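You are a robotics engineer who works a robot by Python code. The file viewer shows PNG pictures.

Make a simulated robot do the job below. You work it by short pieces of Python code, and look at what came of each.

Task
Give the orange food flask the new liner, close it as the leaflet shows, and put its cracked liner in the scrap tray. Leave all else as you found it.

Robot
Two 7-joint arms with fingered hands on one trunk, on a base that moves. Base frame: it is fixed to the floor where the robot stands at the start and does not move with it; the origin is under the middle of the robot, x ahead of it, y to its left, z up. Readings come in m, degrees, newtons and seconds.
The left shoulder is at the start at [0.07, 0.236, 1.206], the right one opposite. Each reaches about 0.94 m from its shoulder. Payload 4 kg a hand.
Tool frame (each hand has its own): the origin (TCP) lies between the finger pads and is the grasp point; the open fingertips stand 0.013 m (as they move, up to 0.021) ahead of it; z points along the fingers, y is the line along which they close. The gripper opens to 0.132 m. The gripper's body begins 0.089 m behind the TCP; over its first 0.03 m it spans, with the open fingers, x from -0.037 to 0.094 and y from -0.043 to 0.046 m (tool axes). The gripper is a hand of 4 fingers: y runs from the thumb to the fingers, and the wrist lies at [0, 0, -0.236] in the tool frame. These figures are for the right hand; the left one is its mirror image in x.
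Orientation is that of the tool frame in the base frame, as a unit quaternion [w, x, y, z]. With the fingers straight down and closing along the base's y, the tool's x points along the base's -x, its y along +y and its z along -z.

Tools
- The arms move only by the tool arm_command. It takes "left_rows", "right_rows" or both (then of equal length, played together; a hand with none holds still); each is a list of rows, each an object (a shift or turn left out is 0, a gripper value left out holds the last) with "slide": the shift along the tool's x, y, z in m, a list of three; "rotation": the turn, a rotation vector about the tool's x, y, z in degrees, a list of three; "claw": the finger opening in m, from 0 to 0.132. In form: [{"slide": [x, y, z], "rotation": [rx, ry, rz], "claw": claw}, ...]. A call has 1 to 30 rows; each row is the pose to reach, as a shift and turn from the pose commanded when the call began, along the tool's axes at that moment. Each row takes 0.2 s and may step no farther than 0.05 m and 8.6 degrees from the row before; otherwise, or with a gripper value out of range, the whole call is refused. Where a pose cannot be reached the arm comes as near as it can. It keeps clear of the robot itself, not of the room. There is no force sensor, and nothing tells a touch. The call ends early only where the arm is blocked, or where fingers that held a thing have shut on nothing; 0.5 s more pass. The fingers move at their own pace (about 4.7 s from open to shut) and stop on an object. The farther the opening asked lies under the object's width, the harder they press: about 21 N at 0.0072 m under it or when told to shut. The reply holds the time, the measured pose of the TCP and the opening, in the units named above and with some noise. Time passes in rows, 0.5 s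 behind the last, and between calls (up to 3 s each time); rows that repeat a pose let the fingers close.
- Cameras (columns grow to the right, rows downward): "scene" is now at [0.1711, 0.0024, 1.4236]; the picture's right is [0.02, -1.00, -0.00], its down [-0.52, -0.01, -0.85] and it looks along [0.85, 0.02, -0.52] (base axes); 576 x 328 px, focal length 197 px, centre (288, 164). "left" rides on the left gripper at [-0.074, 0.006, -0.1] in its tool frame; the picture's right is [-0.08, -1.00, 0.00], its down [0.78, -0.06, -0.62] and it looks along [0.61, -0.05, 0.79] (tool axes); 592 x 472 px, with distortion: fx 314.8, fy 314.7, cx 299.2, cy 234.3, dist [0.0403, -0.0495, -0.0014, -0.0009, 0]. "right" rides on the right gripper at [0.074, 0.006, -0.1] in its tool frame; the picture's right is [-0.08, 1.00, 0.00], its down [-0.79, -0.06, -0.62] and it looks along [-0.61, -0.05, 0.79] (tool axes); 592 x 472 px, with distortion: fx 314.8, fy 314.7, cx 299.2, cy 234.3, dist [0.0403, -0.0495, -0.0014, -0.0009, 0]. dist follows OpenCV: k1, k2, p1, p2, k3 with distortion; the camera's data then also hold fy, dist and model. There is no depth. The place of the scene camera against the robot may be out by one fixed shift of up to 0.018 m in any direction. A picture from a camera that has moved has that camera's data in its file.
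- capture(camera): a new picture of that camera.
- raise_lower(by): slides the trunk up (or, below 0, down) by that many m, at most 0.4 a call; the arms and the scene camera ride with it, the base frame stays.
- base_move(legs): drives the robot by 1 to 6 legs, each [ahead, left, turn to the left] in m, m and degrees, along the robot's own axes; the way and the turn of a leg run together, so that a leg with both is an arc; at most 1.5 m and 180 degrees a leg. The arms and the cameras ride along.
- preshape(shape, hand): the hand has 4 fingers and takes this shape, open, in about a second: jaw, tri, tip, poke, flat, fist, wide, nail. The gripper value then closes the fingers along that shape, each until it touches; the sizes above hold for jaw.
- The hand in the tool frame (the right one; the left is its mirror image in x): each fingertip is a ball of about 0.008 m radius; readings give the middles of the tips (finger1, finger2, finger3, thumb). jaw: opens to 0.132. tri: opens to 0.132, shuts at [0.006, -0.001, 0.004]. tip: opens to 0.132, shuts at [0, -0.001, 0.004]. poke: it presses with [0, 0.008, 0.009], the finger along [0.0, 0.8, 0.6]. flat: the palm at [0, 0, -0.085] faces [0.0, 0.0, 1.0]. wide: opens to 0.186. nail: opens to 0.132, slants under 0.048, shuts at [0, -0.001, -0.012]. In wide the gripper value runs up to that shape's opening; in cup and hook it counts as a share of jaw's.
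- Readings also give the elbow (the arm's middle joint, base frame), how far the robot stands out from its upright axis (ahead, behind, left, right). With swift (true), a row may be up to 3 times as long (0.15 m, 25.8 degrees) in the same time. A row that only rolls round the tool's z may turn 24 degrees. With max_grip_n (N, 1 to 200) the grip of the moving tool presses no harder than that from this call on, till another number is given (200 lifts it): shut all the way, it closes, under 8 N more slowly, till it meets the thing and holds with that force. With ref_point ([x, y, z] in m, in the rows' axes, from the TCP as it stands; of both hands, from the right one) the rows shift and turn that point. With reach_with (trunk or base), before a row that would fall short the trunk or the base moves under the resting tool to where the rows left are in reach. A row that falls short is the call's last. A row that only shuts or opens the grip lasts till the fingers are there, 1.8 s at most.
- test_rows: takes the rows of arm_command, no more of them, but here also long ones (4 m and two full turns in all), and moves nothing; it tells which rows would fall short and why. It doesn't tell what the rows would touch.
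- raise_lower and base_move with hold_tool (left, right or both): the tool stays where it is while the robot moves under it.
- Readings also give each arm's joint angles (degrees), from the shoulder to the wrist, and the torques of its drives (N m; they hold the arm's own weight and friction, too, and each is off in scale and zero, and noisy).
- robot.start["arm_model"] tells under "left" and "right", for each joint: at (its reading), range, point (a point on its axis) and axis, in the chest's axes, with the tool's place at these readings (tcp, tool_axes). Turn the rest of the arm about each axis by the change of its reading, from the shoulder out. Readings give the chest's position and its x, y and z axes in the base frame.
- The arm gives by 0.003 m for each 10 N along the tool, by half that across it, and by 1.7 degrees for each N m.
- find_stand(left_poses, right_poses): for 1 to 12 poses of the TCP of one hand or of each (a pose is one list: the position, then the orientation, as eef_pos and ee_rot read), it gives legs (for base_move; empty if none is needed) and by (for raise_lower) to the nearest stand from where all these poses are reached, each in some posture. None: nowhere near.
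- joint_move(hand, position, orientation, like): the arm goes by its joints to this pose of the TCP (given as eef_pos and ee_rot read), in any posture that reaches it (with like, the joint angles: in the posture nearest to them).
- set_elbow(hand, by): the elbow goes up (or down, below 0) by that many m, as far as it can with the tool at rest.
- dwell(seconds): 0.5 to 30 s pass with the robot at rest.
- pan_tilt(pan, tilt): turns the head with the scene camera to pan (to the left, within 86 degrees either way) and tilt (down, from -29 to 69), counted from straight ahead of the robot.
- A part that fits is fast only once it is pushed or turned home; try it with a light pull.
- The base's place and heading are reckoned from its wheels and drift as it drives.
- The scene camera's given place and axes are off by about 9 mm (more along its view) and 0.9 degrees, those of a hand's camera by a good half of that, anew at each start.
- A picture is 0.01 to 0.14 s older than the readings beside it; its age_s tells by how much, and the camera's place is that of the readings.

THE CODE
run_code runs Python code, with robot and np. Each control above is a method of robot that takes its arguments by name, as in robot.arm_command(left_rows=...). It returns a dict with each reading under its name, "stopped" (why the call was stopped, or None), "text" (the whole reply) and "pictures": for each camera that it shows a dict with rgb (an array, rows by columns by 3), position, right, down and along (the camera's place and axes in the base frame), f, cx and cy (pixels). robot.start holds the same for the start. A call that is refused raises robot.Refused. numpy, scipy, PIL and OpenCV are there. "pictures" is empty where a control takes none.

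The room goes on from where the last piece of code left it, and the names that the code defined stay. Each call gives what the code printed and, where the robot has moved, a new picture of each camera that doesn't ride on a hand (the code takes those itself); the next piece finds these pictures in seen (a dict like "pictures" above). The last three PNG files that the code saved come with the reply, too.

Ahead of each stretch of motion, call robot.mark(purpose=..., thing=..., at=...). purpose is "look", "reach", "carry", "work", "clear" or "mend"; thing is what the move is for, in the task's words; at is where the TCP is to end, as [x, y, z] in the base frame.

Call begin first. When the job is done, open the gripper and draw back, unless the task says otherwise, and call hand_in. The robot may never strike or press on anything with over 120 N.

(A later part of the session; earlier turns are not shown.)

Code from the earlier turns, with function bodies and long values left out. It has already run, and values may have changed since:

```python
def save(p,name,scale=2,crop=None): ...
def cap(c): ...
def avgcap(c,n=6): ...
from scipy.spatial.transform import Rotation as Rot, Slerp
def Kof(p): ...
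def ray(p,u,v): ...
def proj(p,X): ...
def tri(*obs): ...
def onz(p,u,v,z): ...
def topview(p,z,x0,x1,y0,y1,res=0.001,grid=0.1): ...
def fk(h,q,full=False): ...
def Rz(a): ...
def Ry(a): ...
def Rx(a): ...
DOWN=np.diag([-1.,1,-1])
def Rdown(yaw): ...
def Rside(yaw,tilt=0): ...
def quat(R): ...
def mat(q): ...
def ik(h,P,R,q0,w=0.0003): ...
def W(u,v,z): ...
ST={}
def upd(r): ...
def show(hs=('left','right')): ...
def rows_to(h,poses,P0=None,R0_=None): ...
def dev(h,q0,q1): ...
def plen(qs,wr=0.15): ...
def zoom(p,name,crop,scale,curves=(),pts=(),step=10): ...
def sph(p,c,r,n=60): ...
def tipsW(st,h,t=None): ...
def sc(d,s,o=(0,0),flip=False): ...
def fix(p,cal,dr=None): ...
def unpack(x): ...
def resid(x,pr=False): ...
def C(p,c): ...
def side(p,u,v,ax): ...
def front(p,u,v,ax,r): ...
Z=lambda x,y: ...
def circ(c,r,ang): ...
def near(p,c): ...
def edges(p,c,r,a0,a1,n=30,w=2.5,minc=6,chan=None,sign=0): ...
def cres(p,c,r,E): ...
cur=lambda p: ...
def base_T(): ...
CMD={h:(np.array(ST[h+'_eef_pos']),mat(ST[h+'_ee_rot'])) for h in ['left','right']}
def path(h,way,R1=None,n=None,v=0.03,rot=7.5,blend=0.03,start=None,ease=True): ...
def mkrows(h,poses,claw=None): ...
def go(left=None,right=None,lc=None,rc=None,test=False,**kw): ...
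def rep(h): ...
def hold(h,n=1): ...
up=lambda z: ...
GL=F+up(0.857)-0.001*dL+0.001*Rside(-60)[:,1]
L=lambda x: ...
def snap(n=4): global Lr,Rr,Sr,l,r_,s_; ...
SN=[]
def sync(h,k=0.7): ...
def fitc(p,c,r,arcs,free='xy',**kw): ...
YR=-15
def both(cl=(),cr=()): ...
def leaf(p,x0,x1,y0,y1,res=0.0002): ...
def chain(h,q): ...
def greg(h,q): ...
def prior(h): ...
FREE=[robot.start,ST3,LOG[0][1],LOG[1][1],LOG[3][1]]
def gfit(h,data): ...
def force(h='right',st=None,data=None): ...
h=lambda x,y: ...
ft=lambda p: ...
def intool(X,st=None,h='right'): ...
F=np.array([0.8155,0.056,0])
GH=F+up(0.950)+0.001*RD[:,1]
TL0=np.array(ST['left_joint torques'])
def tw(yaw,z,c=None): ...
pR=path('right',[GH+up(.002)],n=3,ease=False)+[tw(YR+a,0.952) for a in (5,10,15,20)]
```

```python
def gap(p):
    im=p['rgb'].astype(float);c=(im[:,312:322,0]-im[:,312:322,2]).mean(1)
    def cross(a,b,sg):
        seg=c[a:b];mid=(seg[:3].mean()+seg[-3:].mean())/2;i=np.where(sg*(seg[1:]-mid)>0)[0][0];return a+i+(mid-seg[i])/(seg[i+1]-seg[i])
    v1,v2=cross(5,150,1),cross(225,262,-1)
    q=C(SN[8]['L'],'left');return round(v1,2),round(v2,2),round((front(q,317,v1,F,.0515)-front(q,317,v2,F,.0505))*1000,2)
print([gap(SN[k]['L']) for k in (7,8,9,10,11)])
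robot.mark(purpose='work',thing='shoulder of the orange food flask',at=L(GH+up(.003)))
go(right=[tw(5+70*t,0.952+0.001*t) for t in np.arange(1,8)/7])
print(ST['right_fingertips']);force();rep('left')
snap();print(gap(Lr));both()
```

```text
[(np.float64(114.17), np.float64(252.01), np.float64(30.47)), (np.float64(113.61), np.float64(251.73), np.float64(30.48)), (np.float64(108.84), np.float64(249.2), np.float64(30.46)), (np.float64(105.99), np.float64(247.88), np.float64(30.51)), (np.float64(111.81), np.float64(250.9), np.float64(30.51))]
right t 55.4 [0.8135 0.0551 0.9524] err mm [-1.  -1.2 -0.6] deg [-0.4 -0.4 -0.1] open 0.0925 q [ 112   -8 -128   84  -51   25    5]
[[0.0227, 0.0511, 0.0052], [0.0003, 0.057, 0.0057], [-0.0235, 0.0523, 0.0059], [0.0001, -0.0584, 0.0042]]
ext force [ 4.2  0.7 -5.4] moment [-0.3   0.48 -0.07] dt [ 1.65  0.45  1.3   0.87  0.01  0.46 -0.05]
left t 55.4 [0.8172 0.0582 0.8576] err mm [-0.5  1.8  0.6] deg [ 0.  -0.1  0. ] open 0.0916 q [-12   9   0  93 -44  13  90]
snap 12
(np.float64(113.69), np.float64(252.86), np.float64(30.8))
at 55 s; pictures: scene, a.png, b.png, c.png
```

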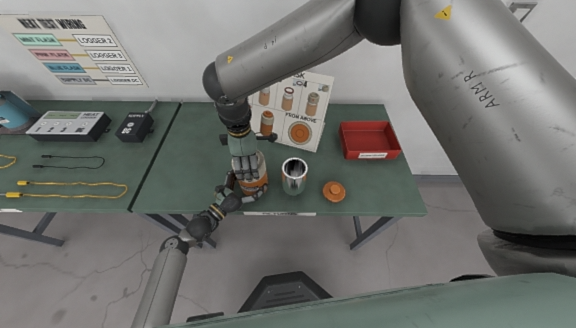

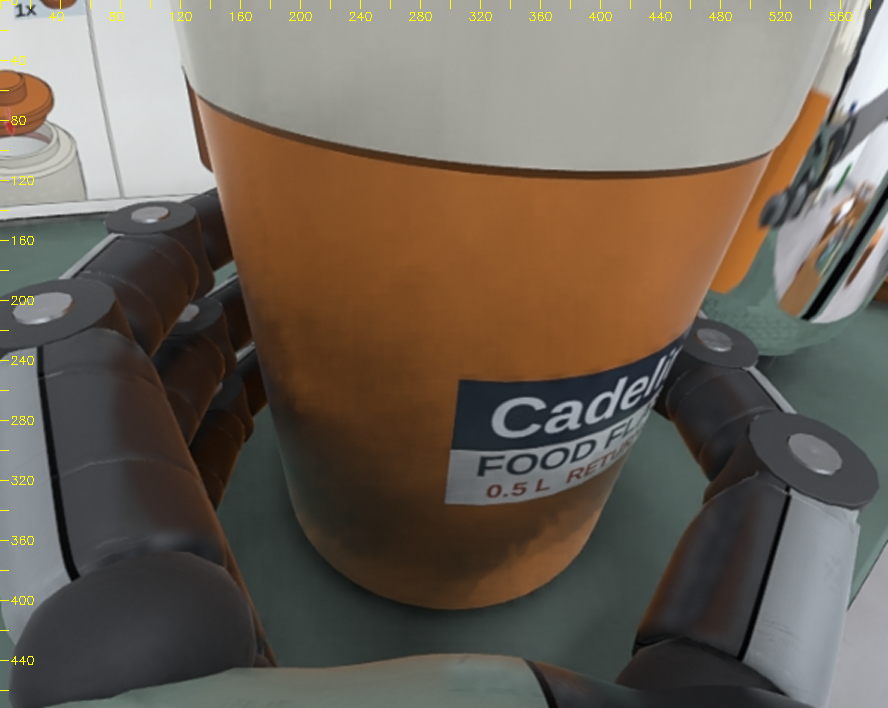

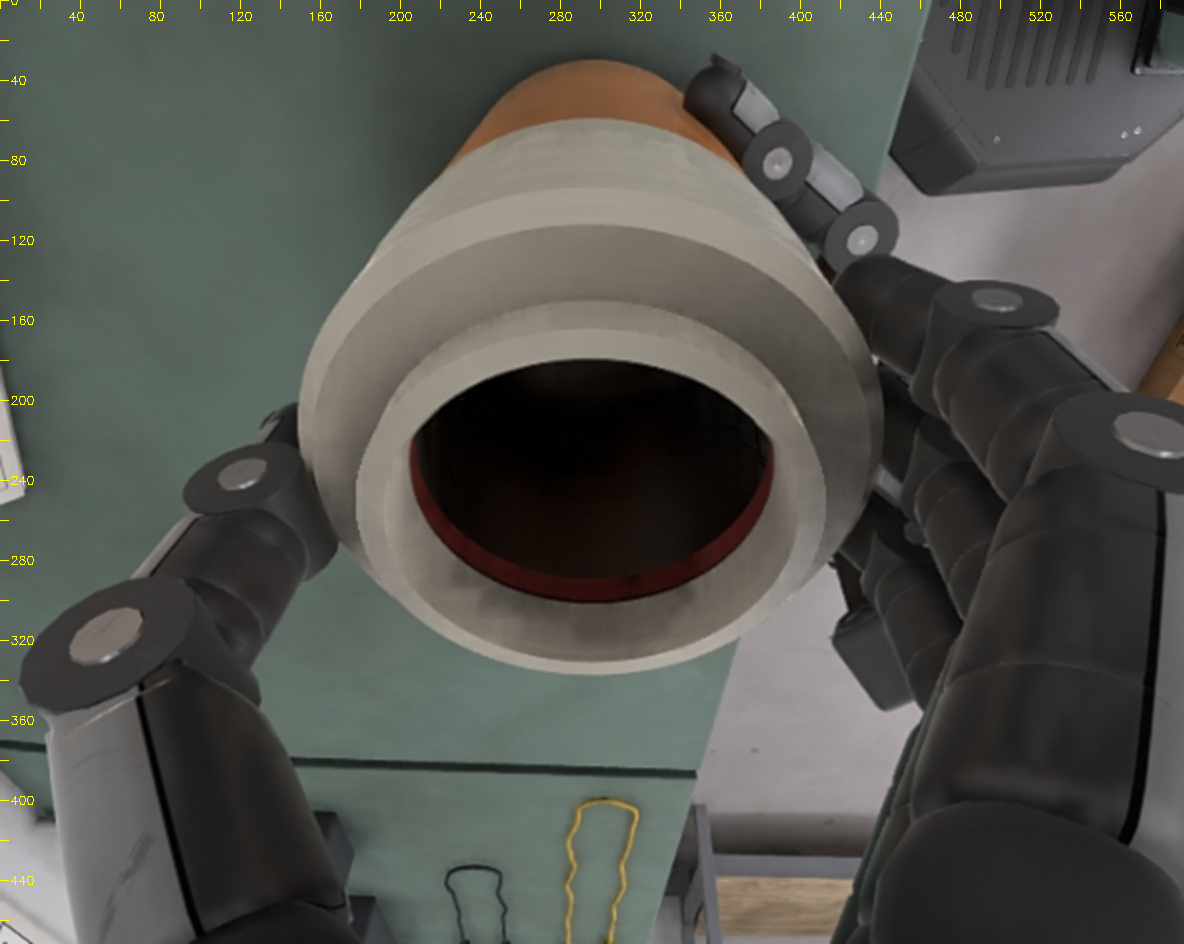

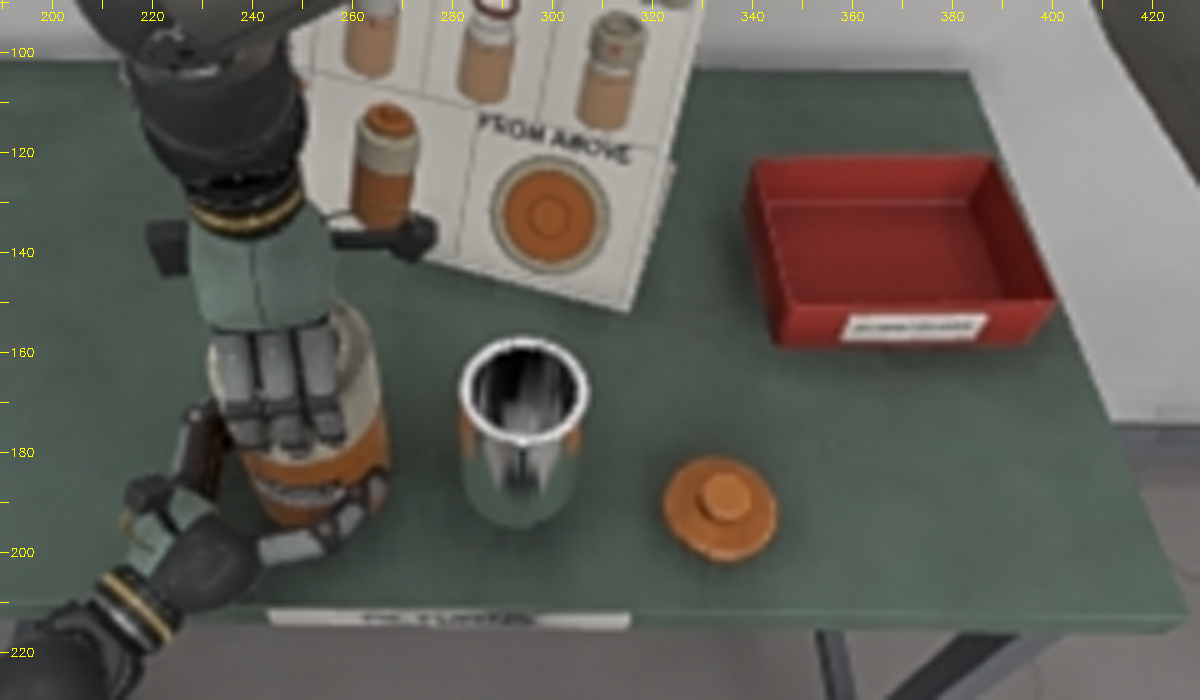

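```python
def gap(p):
    im=p['rgb'].astype(float)[:,312:322].mean(1)
    def cross(c,a,b,sg):
        seg=c[a:b];mid=(seg[:3].mean()+seg[-3:].mean())/2;i=np.where(sg*(seg[1:]-mid)>0)[0][0];return a+i+(mid-seg[i])/(seg[i+1]-seg[i])
    v1,v2=cross(im[:,2],2,150,-1),cross(im[:,0],235,262,-1)
    q=C(SN[8]['L'],'left');return np.array([v1,v2,(front(q,317,v1,F,.0515)-front(q,317,v2,F,.0505))*1000]).round(2)
for k in (7,8,9,10,11,12): print(gap(SN[k]['L']))
def toolcam(sn):
    q=dict(C(sn['R'],'right'));R=mat(sn['st']['right_ee_rot']);P=np.array(sn['st']['right_eef_pos']);M=DOWN@R.T
    q['position']=M@(q['position']-P)
    for k in ('right','down','along'): q[k]=M@q[k]
    return q   # frame: origin TCP, z up, y = tool y, x = -tool x
for k in (8,11,12):
    q=toolcam(SN[k])
    print(k,q['position'],fitc(q,[0,-.001,.013],.0513,[(60,110),(250,300)],'xyz',w=5),fitc(q,[0,-.001,-.037],.0515,[(-40,40)],'xy',w=5),fitc(q,[0,-.001,.027],.0333,[(-60,60)],'xyz',w=6))
print(ST['text'].split('\n')[15:18])
```

```text
[113.95 252.14  30.55]
[113.51 251.74  30.5 ]
[108.52 249.31  30.54]
[105.7  248.06  30.6 ]
[110.88 250.96  30.67]
[108.72 252.94  31.6 ]
8 [-0.0738  0.0066  0.1018] (array([-0.0004, -0.    ,  0.0138,  0.0513]), 0.19, 55) (array([ 0.0001, -0.0002, -0.037 ,  0.0515]), 0.2, 30) (array([ 0.0005, -0.0002,  0.0261,  0.0333]), 0.19, 28)
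11 [-0.0744  0.0059  0.0999] (array([-0.0011, -0.0013,  0.011 ,  0.0513]), 0.2, 56) (array([-0.0009, -0.0014, -0.037 ,  0.0515]), 0.16, 30) (array([ 0.0002, -0.0014,  0.022 ,  0.0333]), 0.05, 20)
12 [-0.0752  0.0065  0.1011] (array([-0.0017, -0.0004,  0.0124,  0.0513]), 0.3, 56) (array([-0.0012, -0.0005, -0.037 ,  0.0515]), 0.12, 29) (array([-0.0003, -0.0005,  0.0229,  0.0333]), 0.09, 14)
['right_joint torques: [16.78, 3.82, 6.98, -2.27, 0.04, 0.5, -0.18]', 'right_elbow: [0.6336, -0.1335, 1.4066]', "right joints allow a turn about the tool's z of: [180.0, -190.0]"]
at 55 s; pictures: none, as the robot has not moved
```

```python
print(np.array([s['L']['position'] for s in SN]));print(SN[0]['R']['position'],SN[1]['R']['position'])
qs=[toolcam(s) for s in SN];TC={k:np.mean([q[k] for q in qs],0) for k in ('position','right','down','along')};print(TC)
def tc(p): q=dict(p);q.update(TC);return q
F=np.array([0.8160,0.056,0])
def tw(yaw,z,c=None):
    R=Rdown(yaw);return ((F if c is None else c)+up(z)+0.0008*R[:,1]-0.0004*R[:,0],R)
robot.mark(purpose='work',thing='shoulder of the orange food flask',at=L(F+up(.955)))
go(right=[tw(75+170*t,0.953+0.002*t) for t in np.arange(1,13)/12])
print(ST['right_fingertips']);force();rep('left')
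snap();print(gap(Lr));both()
```

```text
[[0.7742 0.1466 0.9308]
 [0.7731 0.1476 0.9306]
 [0.773  0.1467 0.9316]
 [0.7727 0.1458 0.9318]
 [0.7726 0.145  0.932 ]
 [0.7726 0.145  0.932 ]
 [0.7726 0.145  0.932 ]
 [0.7723 0.1466 0.9301]
 [0.7722 0.1465 0.9301]
 [0.7727 0.1463 0.9367]
 [0.7736 0.1469 0.9311]
 [0.7721 0.1463 0.9314]
 [0.7723 0.1467 0.9319]]
[0.7478 0.079  1.1557] [0.7481 0.0783 1.1546]
{'position': array([-0.0734,  0.0059,  0.1006]), 'right': array([ 0.0786,  0.9969, -0.0028]), 'down': array([ 0.7826, -0.0599,  0.6196]), 'along': array([ 0.6175, -0.0509, -0.7849])}
right t 58.3 [0.8178 0.0549 0.9534] err mm [ 1.2 -0.4 -1.6] deg [ 0.2 -0.1 -0.1] open 0.0924 q [ 116  -11 -133   85  -44   29 -161]
[[0.0227, 0.0511, 0.0052], [0.0003, 0.057, 0.0057], [-0.0235, 0.0523, 0.0059], [-0.0002, -0.0598, 0.0044]]
ext force [ 3.   2.4 -5.2] moment [-0.37  0.4  -0.08] dt [ 1.91  1.35  0.4   0.32 -0.34  0.24 -0.07]
left t 58.3 [0.8177 0.0562 0.8561] err mm [ 0.  -0.2 -0.9] deg [ 0.2 -0.1 -0. ] open 0.0915 q [-12   9   0  93 -44  13  90]
snap 13
[ 87.92 248.15  33.4 ]
at 58 s; pictures: scene, a.png, b.png, c.png
```

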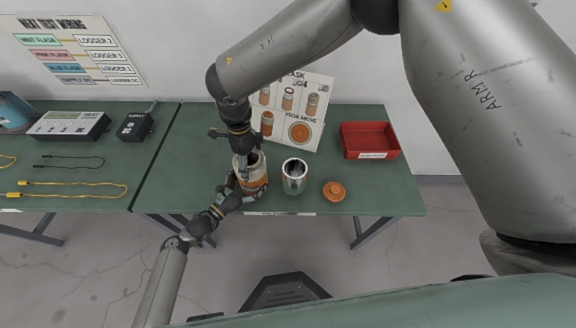

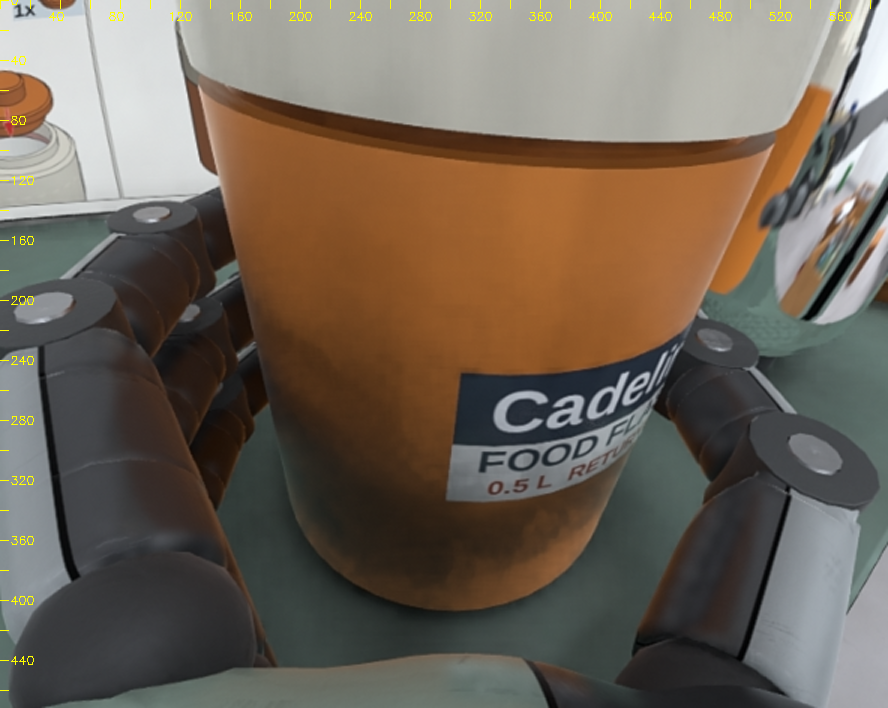

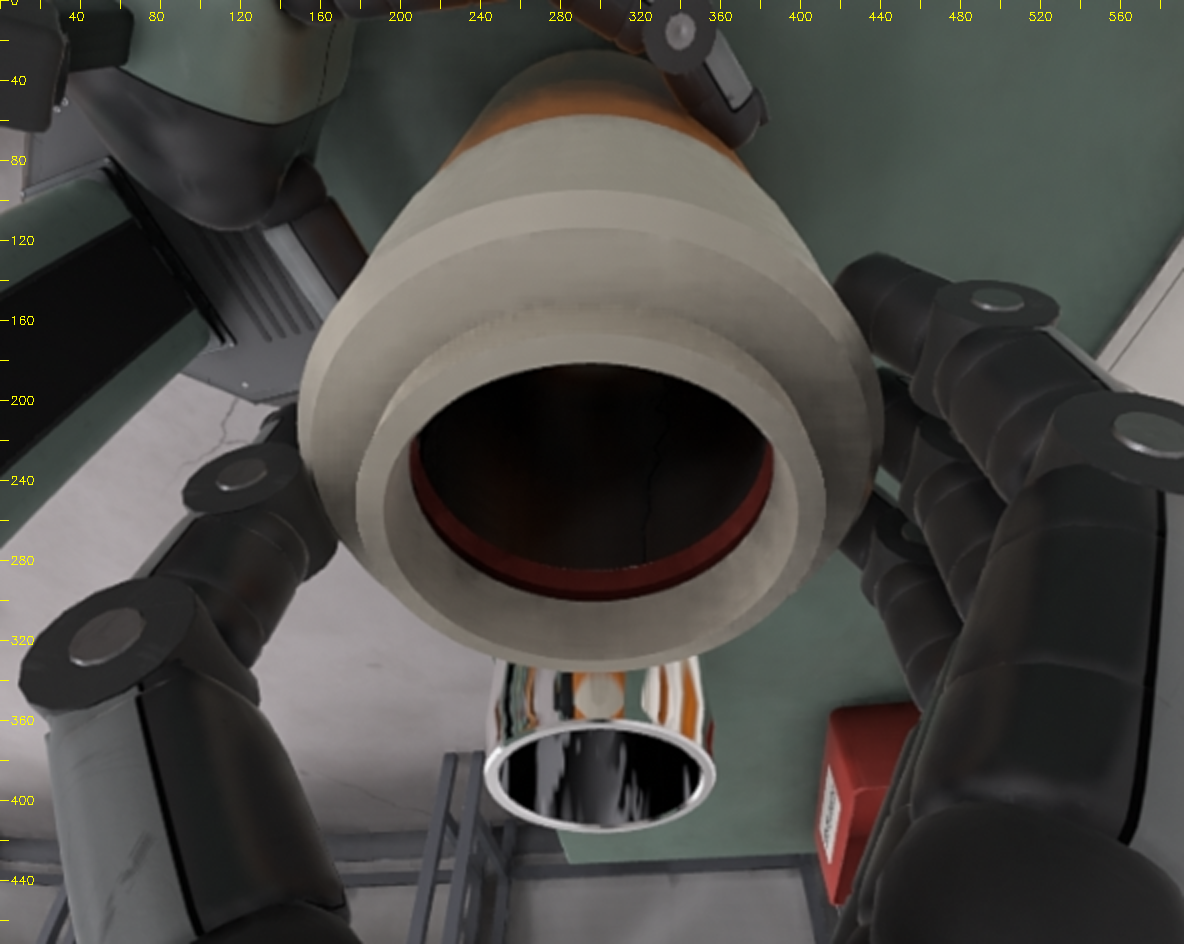

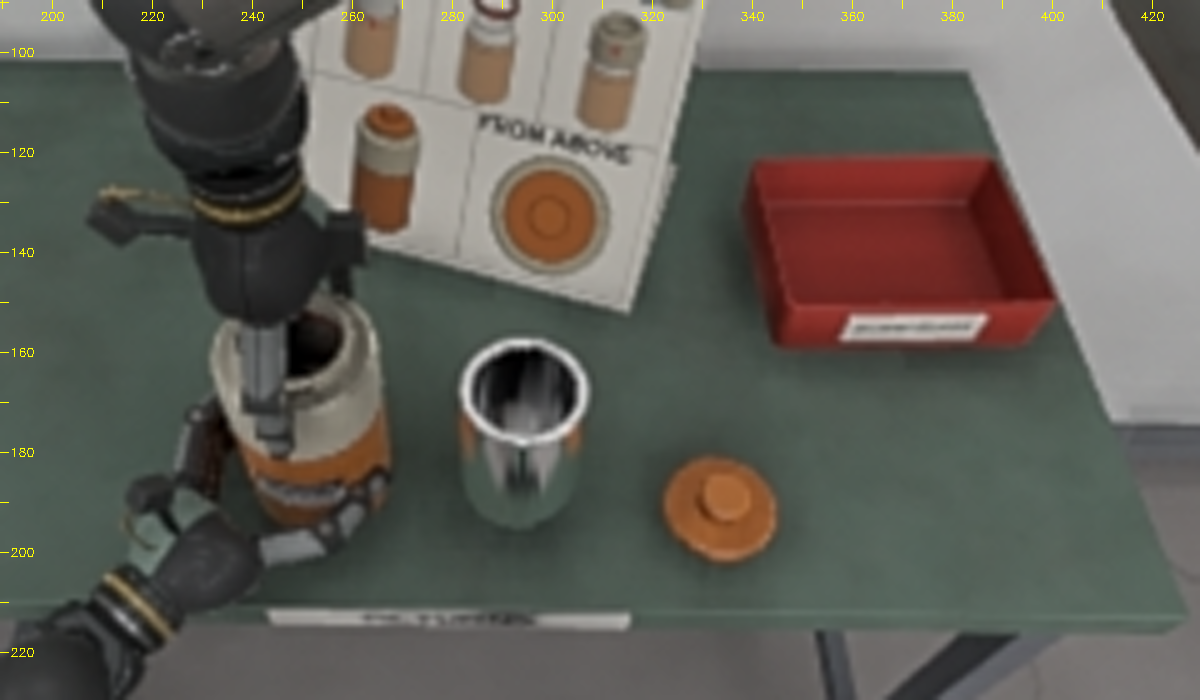

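```python
robot.mark(purpose='work',thing='shoulder of the orange food flask',at=L(F+up(.954)))
go(right=hold('right'),rc=0.116);print(ST['right_fingertips'])
def rows_to(h,poses,P0=None,R0_=None):
    P0=np.array(ST[h+'_eef_pos']) if P0 is None else P0
    R0_=mat(ST[h+'_ee_rot']) if R0_ is None else R0_
    out=[];last=np.zeros(3)
    for P,R in poses:
        rv=Rot.from_matrix(R0_.T@R).as_rotvec(degrees=True);a=np.linalg.norm(rv)
        if a>1e-6:
            alt=rv/a*(a-360)
            if np.linalg.norm(alt-last)<np.linalg.norm(rv-last): rv=alt
        last=rv;out.append(dict(slide=[float(x) for x in R0_.T@(np.array(P)-P0)],rotation=[float(x) for x in rv]))
    return out
back=[tw(245-330*t,0.955-0.001*t+0.004*np.sin(np.pi*t)) for t in np.arange(1,17)/16]
go(right=back,test=True);FREE.append(dict(ST));snap(2);print(gap(Lr))
```

```text
right t 59.8 [0.8164 0.0546 0.9565] err mm [-0.2 -0.7  1.5] deg [ 0.2 -0.  -0.1] open 0.1172 q [ 116  -11 -133   85  -44   29 -161]
[[0.0228, 0.0658, 0.0062], [0.0004, 0.0669, 0.006], [-0.0233, 0.0649, 0.006], [-0.0001, -0.0683, 0.0041]]
every row is in reach
right fingertips at the last pose, as now bent (base frame): [[0.88, 0.083, 0.949], [0.883, 0.06, 0.949], [0.883, 0.037, 0.949], [0.749, 0.049, 0.951]]
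snap 14
[ 94.01 251.44  33.5 ]
at 60 s; pictures: scene
```

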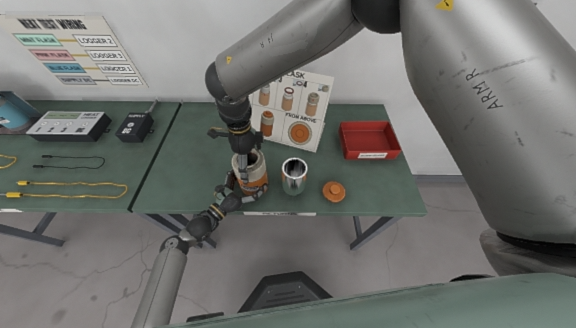

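```python
go(right=back+[back[-1]],rc=[None]*len(back)+[0.0]);print(ST['right_fingertips']);force();rep('left')
snap();print(gap(Lr));both()
def shfit(p):
    q=tc(p);print('in hand',fitc(q,[0,-.001,.013],.0513,[(60,110),(250,300)],'xyz',w=6),fitc(q,[0,-.001,-.037],.0515,[(-40,40)],'xy',w=5))
for k in (8,11,12,13,14,15): shfit(SN[k]['R'])
```

```text
right t 65.2 [0.8159 0.0555 0.9556] err mm [-0.9 -0.2  1.6] deg [-0.1  0.2  0.1] open 0.095 q [ 100   -3 -109   78  -73   13  152]
[[0.0228, 0.054, 0.0049], [-0.0001, 0.058, 0.0054], [-0.023, 0.0527, 0.0074], [0.0005, -0.0567, 0.0038]]
ext force [ 0.5  0.1 -0.5] moment [-0.17  0.23 -0.04] dt [ 0.28  0.17  0.34  0.23  0.21 -0.06 -0.04]
left t 65.2 [0.8179 0.0563 0.8569] err mm [ 0.2 -0.1 -0.1] deg [-0.1  0.2 -0.1] open 0.0918 q [-12   9   0  92 -44  13  90]
snap 15
[ 94.19 251.45  33.48]
in hand (array([-0.    , -0.0008,  0.0126,  0.0513]), 0.19, 55) (array([ 0.0003, -0.001 , -0.037 ,  0.0515]), 0.13, 30)
in hand (array([ 0.0001, -0.0011,  0.0118,  0.0513]), 0.24, 56) (array([ 0.0005, -0.0012, -0.037 ,  0.0515]), 0.13, 30)
in hand (array([ 0.0001, -0.0014,  0.0118,  0.0513]), 0.24, 56) (array([ 0.0005, -0.0017, -0.037 ,  0.0515]), 0.15, 29)
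in hand (array([-0.0002, -0.0015,  0.0116,  0.0513]), 0.36, 57) (array([-0.0002, -0.0016, -0.037 ,  0.0515]), 0.1, 30)
in hand (array([-0.0028, -0.0014,  0.0092,  0.0513]), 0.19, 45) (array([-0.0018, -0.0003, -0.037 ,  0.0515]), 0.58, 11)
in hand (array([-0.0026, -0.0002,  0.0105,  0.0513]), 0.22, 58) (array([-0.0019, -0.0016, -0.037 ,  0.0515]), 0.16, 9)
at 65 s; pictures: scene, a.png, b.png, c.png
```

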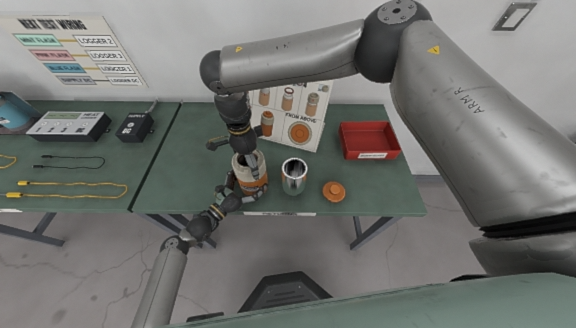

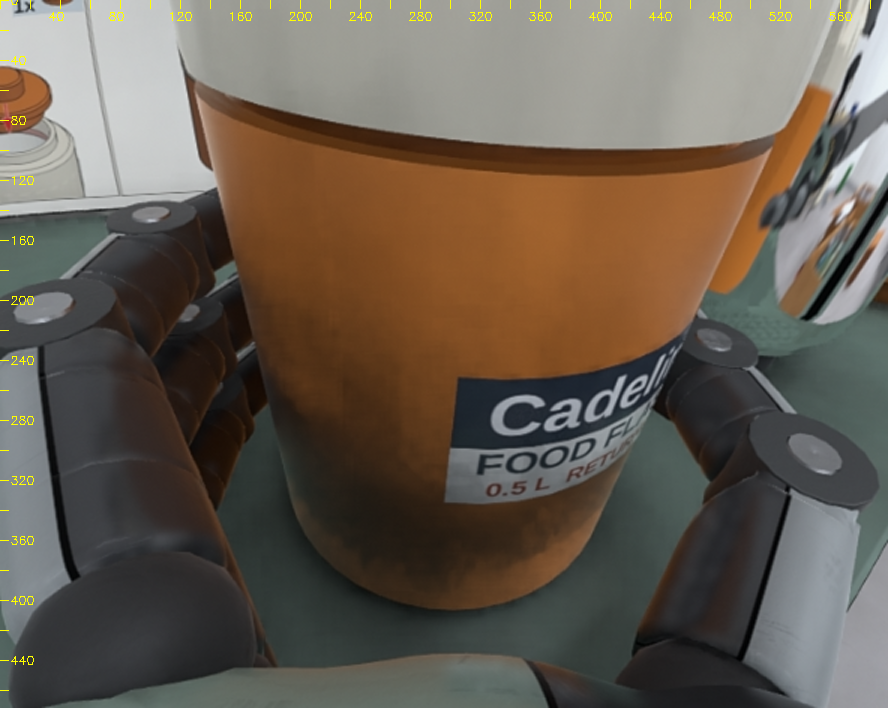

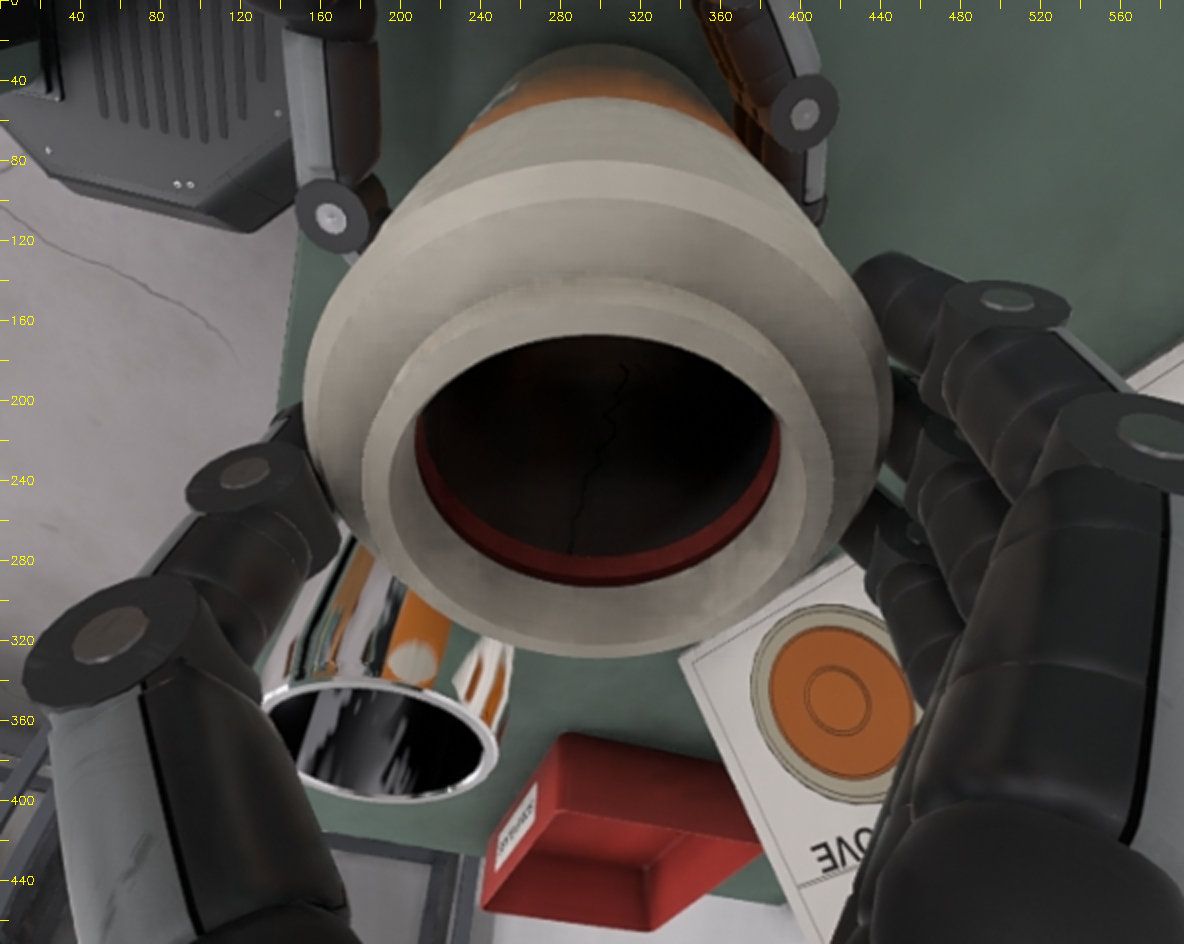

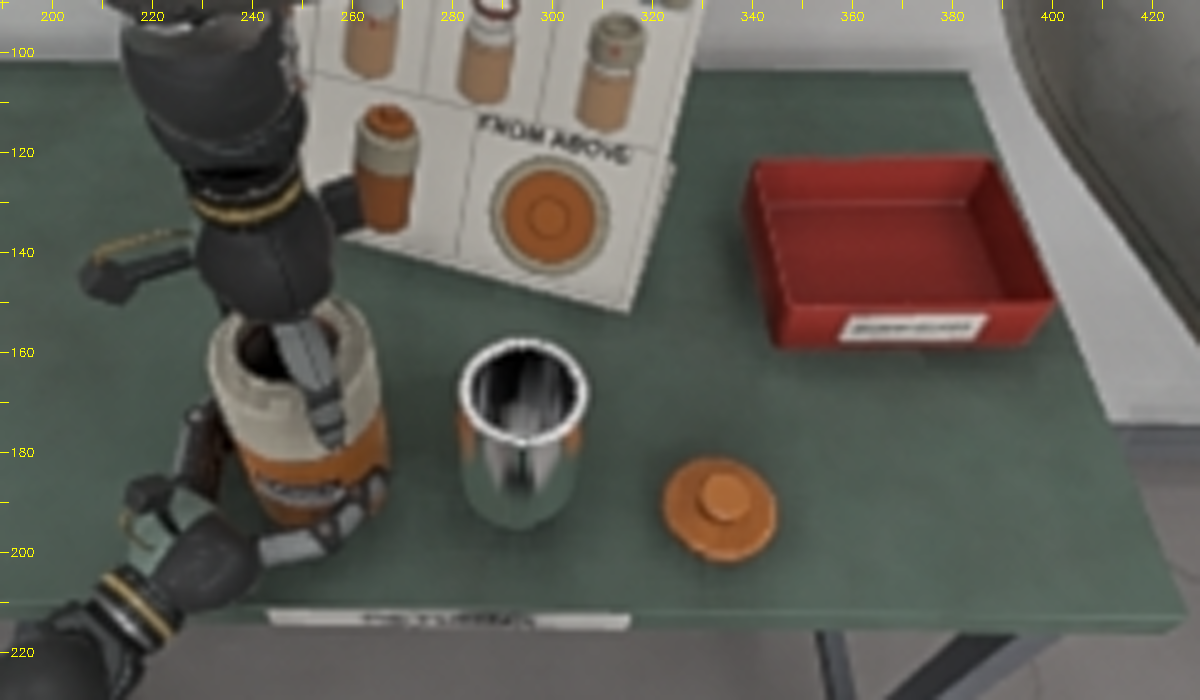

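```python
FREE.append(dict(ST))
OFF=np.array([0.0014,-0.0005,0])
F=CMD['right'][0]+CMD['right'][1]@OFF;F[2]=0;print(F)
def tw(yaw,z,c=None):
    R=Rdown(yaw);return ((F if c is None else c)+up(z)-R@OFF,R)
go(right=[tw(-85+130*t,0.954+0.0015*t+0.002*min(1,3*t)) for t in np.arange(1,9)/8])
print(ST['right_fingertips']);force();rep('left')
snap();print(gap(Lr),'thread would give',30.55+390/90);shfit(Rr);zoom(l,'a.png',(0,0,592,472),1.5,step=20)
```

```text
[0.8162 0.057  0.    ]
right t 67.1 [0.8172 0.0582 0.9567] err mm [ 0.4 -0.2 -0.8] deg [-0.3  0.  -0.1] open 0.0932 q [ 112   -9 -127   83  -52   26   34]
[[0.0232, 0.0529, 0.0045], [-0.0003, 0.0571, 0.0059], [-0.0226, 0.0518, 0.0052], [0.0005, -0.0567, 0.0038]]
ext force [ 1.3 -0.  -4.5] moment [-0.21  0.15 -0.03] dt [ 1.63  0.55  1.38 -0.2   0.16  0.16 -0.03]
left t 67.1 [0.8178 0.0566 0.8572] err mm [0.1 0.2 0.2] deg [-0.1  0.2 -0.1] open 0.0918 q [-12   9   0  93 -44  13  90]
snap 16
[ 84.22 251.67  34.49] thread would give 34.88333333333333
in hand (array([-0.0027, -0.0007,  0.0104,  0.0513]), 0.19, 54) (array([-0.0014,  0.0003, -0.037 ,  0.0515]), 0.31, 6)
at 67 s; pictures: scene, a.png
```

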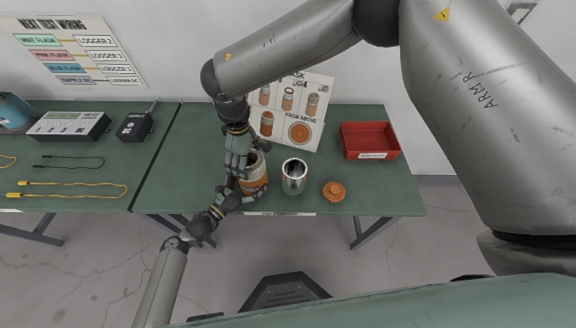

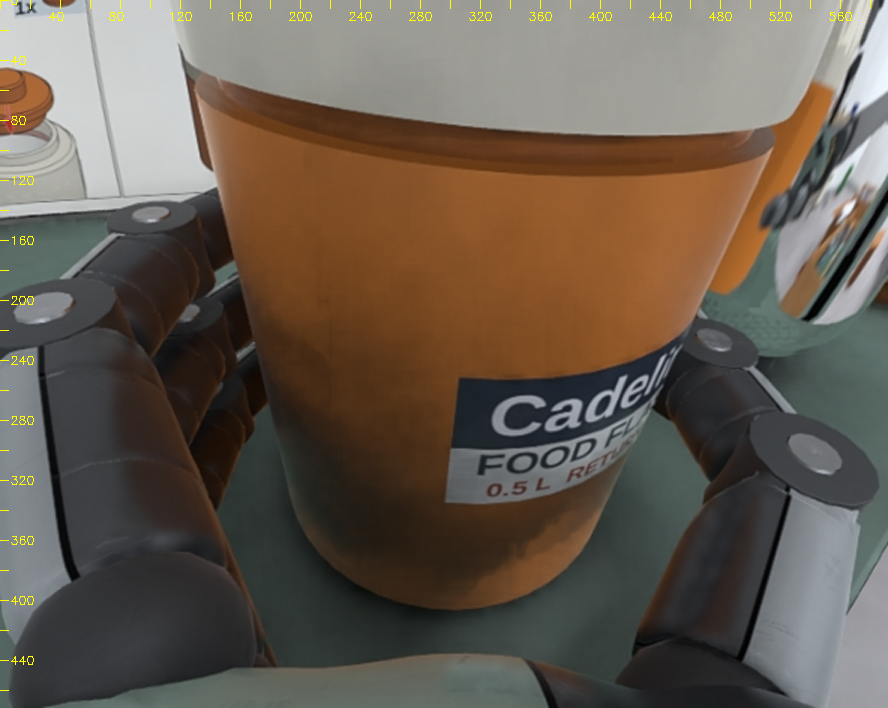

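```python
robot.mark(purpose='work',thing='shoulder of the orange food flask',at=L(F+up(.9625)))
go(right=[tw(45+24*t,0.9575+0.005*t) for t in np.arange(1,4)/3])
print(ST['right_fingertips']);force();rep('left')
snap();print(gap(Lr),'thread would give',30.55+414/90);shfit(Rr);zoom(l,'a.png',(0,0,592,472),1.5,step=20)
```

```text
right t 68.1 [0.8147 0.0585 0.96  ] err mm [-1.5 -0.  -2.5] deg [-0.3 -0.4  0.1] open 0.0932 q [ 113   -9 -127   84  -52   26   11]
[[0.0226, 0.0538, 0.0064], [-0.0003, 0.0571, 0.0059], [-0.0226, 0.0518, 0.0052], [-0.001, -0.058, 0.0036]]
ext force [ 2.6 -0.3 -7.7] moment [-0.19  0.08 -0.08] dt [ 2.68  0.44  2.04 -0.11  0.19  0.54 -0.07]
left t 68.1 [0.817  0.0562 0.8589] err mm [-0.7 -0.2  1.9] deg [-0.2 -0.2  0. ] open 0.0918 q [-12   9   0  93 -44  13  90]
snap 17
[ 80.87 251.35  34.85] thread would give 35.15
in hand (array([-0.0027, -0.0009,  0.0101,  0.0513]), 0.19, 52) (array([-0.001 , -0.0005, -0.037 ,  0.0515]), 1.01, 10)
at 68 s; pictures: scene, a.png
```

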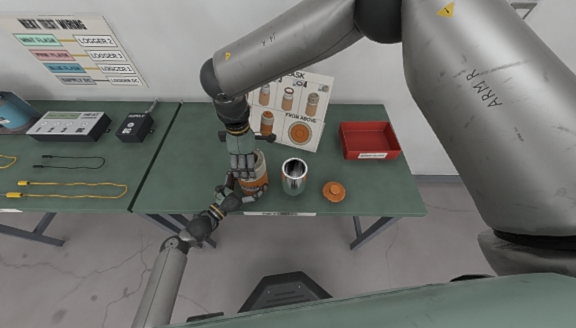

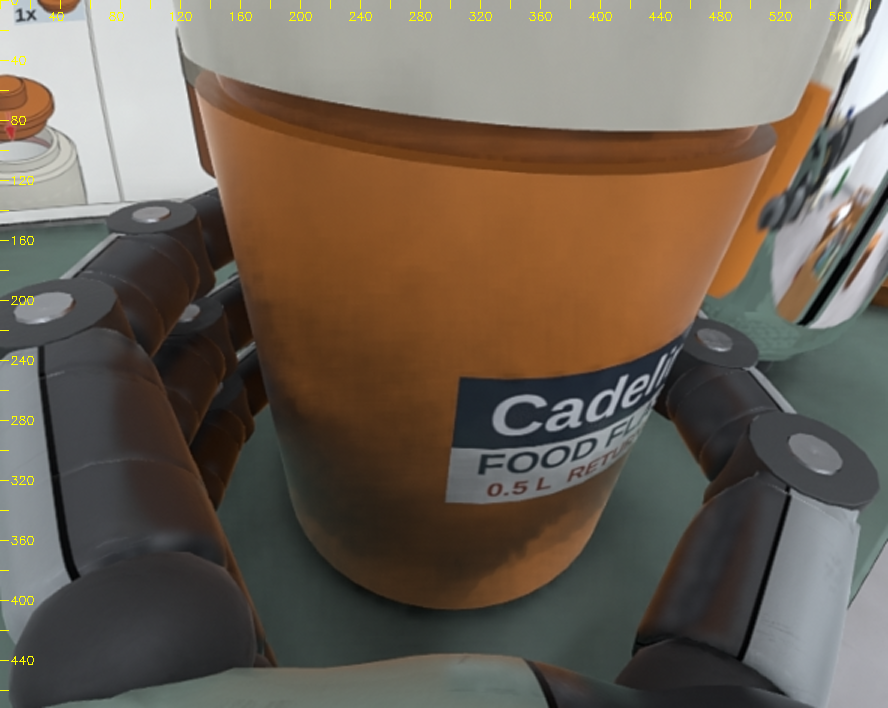

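```python
go(right=[tw(69+176*t,0.9625-0.002*np.sin(np.pi*t)-0.0005*t) for t in np.arange(1,12)/11])
print(ST['right_fingertips']);force();rep('left')
snap();print(gap(Lr),'thread would give',30.55+590/96);shfit(Rr);zoom(l,'a.png',(0,0,592,472),1.5,step=20)
```

```text
right t 70.7 [0.8163 0.0556 0.9608] err mm [ 0.2  0.1 -1.2] deg [-0.3 -0.  -0. ] open 0.0932 q [ 118  -12 -134   86  -42   30 -160]
[[0.0222, 0.0534, 0.005], [-0.0003, 0.0571, 0.0059], [-0.0226, 0.0518, 0.0052], [-0.001, -0.058, 0.0036]]
ext force [-1.9 -0.2 -6.5] moment [-0.02 -0.44 -0.01] dt [ 2.85  1.16  1.19 -2.01  0.04  0.01 -0.02]
left t 70.7 [0.818  0.0571 0.8581] err mm [0.3 0.7 1.1] deg [-0.1  0.  -0. ] open 0.0918 q [-12   9   0  93 -44  13  90]
snap 18
[ 65.6  250.59  36.65] thread would give 36.69583333333333
Traceback (most recent call last):
  File "code24", line 16, in fitc
    s=least_squares(f,x[idx],x_scale=.01,loss='soft_l1',f_scale=.5);x[idx]=s.x
  File "code24", line 15, in f
    z=x.copy();z[idx]=y;return cres(p,z[:3],z[3],E)
                               ~~~~^^^^^^^^^^^^^^^^
  File "code21", line 23, in cres
    uv=proj(p,circ(c,r,ang));t=proj(p,circ(c,r,ang+.2))-uv;L=np.linalg.norm(t,axis=1);t/=L[:,None]
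  File "code3", line 16, in proj
    return cv2.projectPoints(C,np.zeros(3),np.zeros(3),Kof(p),d)[0][:,0]
           ~~~~~~~~~~~~~~~~~~~~~~~~~~~~~~~~~~~~~~~~~~~~~~~~~~~~~~~~^^^^^
TypeError: 'NoneType' object is not subscriptable
at 71 s; pictures: scene
```

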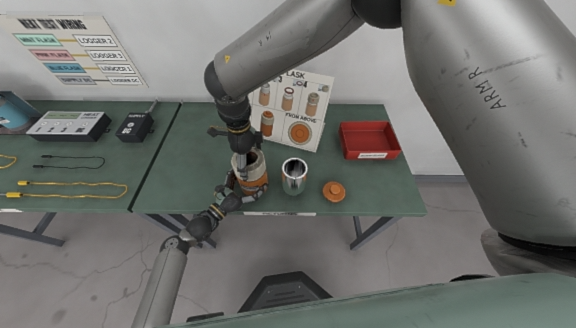

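```python
def shfit(p,c=(-0.001,-.001,.011)):
    x=fitc(tc(p),c,.0513,[(60,110),(250,300)],'xyz',w=7);print('in hand',x);return x[0]
robot.mark(purpose='work',thing='shoulder of the orange food flask',at=L(F+up(.957)))
p0=[tw(245,0.9585)]*2
OFF=np.array([0.0,-0.0008,0])
back=[tw(245-330*t,0.9585-0.002*t+0.003*np.sin(np.pi*t)) for t in np.arange(1,17)/16]
go(right=p0+back+[back[-1]],rc=[None,0.116]+[None]*len(back)+[0.0]);print(ST['right_fingertips']);force();rep('left')
snap();print(gap(Lr));x=shfit(Rr)
```

```text
right t 77.7 [0.8172 0.0548 0.9574] err mm [ 0.2 -2.3  0.9] deg [-0.2  0.2  0.3] open 0.0928 q [  99   -3 -108   78  -74   12  151]
[[0.0222, 0.0534, 0.005], [-0.0001, 0.0582, 0.0056], [-0.0234, 0.0525, 0.0051], [-0.001, -0.058, 0.0036]]
ext force [-0.9  0.1 -0.2] moment [-0.16 -0.12 -0.02] dt [ 0.17  0.29  0.21 -0.31  0.18 -0.02 -0.02]
left t 77.7 [0.8182 0.0576 0.8571] err mm [0.5 1.2 0.1] deg [-0.1  0.2 -0.1] open 0.0919 q [-12   9   0  93 -44  13  90]
snap 19
[ 67.86 251.48  36.62]
in hand (array([-0.0025, -0.0011,  0.0118,  0.0513]), 0.16, 52)
at 78 s; pictures: scene
```

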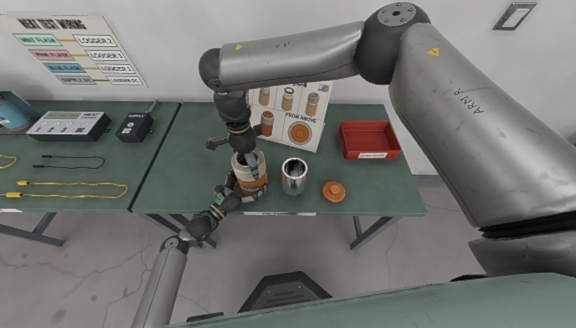

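```python
FREE.append(dict(ST))
OFF=np.array([0.0012,-0.001,0])
go(right=[tw(-85+150*t,0.9565+0.0016*t+0.003*min(1,3*t)) for t in np.arange(1,10)/9])
print(ST['right_fingertips']);force();rep('left')
snap();print(gap(Lr),'thread would give',30.55+740/97);shfit(Rr);zoom(l,'a.png',(0,0,592,472),1.5,step=20)
```

```text
right t 80.0 [0.816  0.0576 0.9619] err mm [ 0.2 -0.9  0.8] deg [-0.2  0.3  0.1] open 0.0923 q [ 113   -9 -127   84  -51   27   15]
[[0.0233, 0.0523, 0.0044], [0.0002, 0.0575, 0.0064], [-0.0235, 0.0507, 0.005], [0.001, -0.059, 0.004]]
ext force [ 1.1 -0.5 -0.5] moment [ 0.13  0.08 -0.06] dt [ 0.25 -0.61  0.01  0.47  0.08  0.19 -0.05]
left t 80.0 [0.8179 0.0577 0.857 ] err mm [0.2 1.3 0. ] deg [-0.   0.1  0. ] open 0.0918 q [-12   9   0  93 -44  13  90]
snap 20
[ 29.2  251.76  41.43] thread would give 38.17886597938144
in hand (array([-0.0025, -0.0014,  0.0117,  0.0513]), 0.24, 54)
at 80 s; pictures: scene, a.png
```

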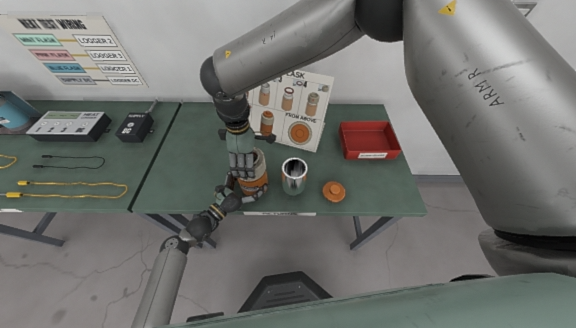

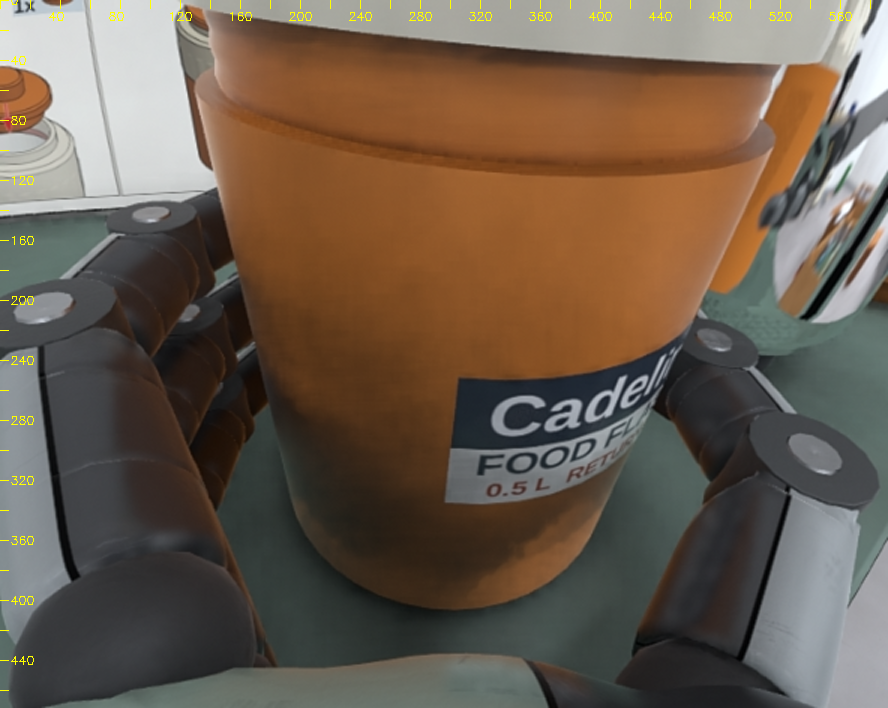

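```python
FREE.append(dict(ST));SHFREE=(CMD['right'],dict(ST))
P1,R1_=CMD['right'];PH=np.array([0.645,-0.372,0.838]);RH=Rdown(35)
p=[(P1+up(z),R1_) for z in (.008,.019,.032,.047,.065)]
p+=path('right',[P1+up(.085),[PH[0],PH[1],1.04],PH+up(.008)],RH,blend=0.04,v=0.038,start=p[-1])
p+=[(PH+up(.003),RH),(PH,RH)];print(len(p))
go(right=p,test=True)
robot.mark(purpose='carry',thing='shoulder of the orange food flask',at=L(PH))
go(right=p);print(ST['right_fingertips']);force();rep('left')
snap();shfit(Rr);both()
```

```text
30
every row is in reach
right fingertips at the last pose, as now bent (base frame): [[0.596, -0.344, 0.834], [0.612, -0.326, 0.833], [0.634, -0.318, 0.834], [0.678, -0.421, 0.835]]
right t 86.9 [ 0.645  -0.3733  0.8389] err mm [ 0.  -1.3  0.9] deg [ 0.   0.  -0.2] open 0.0923 q [  93   62 -122  102  -61   -5  -11]
[[0.0233, 0.0523, 0.0044], [0.0002, 0.0575, 0.0064], [-0.0235, 0.0507, 0.005], [0.001, -0.059, 0.004]]
ext force [ 0.4 -1.9  0.3] moment [ 0.46  0.16 -0.  ] dt [-0.31 -0.52  0.08  0.73  0.07 -0.08  0.  ]
left t 86.9 [0.818  0.0539 0.8566] err mm [ 0.3 -2.5 -0.4] deg [ 0.1  0.1 -0.1] open 0.0912 q [-12   9   0  92 -44  13  90]
snap 21
in hand (array([-0.0026, -0.0013,  0.0116,  0.0513]), 0.24, 57)
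at 87 s; pictures: scene, a.png, b.png, c.png
```

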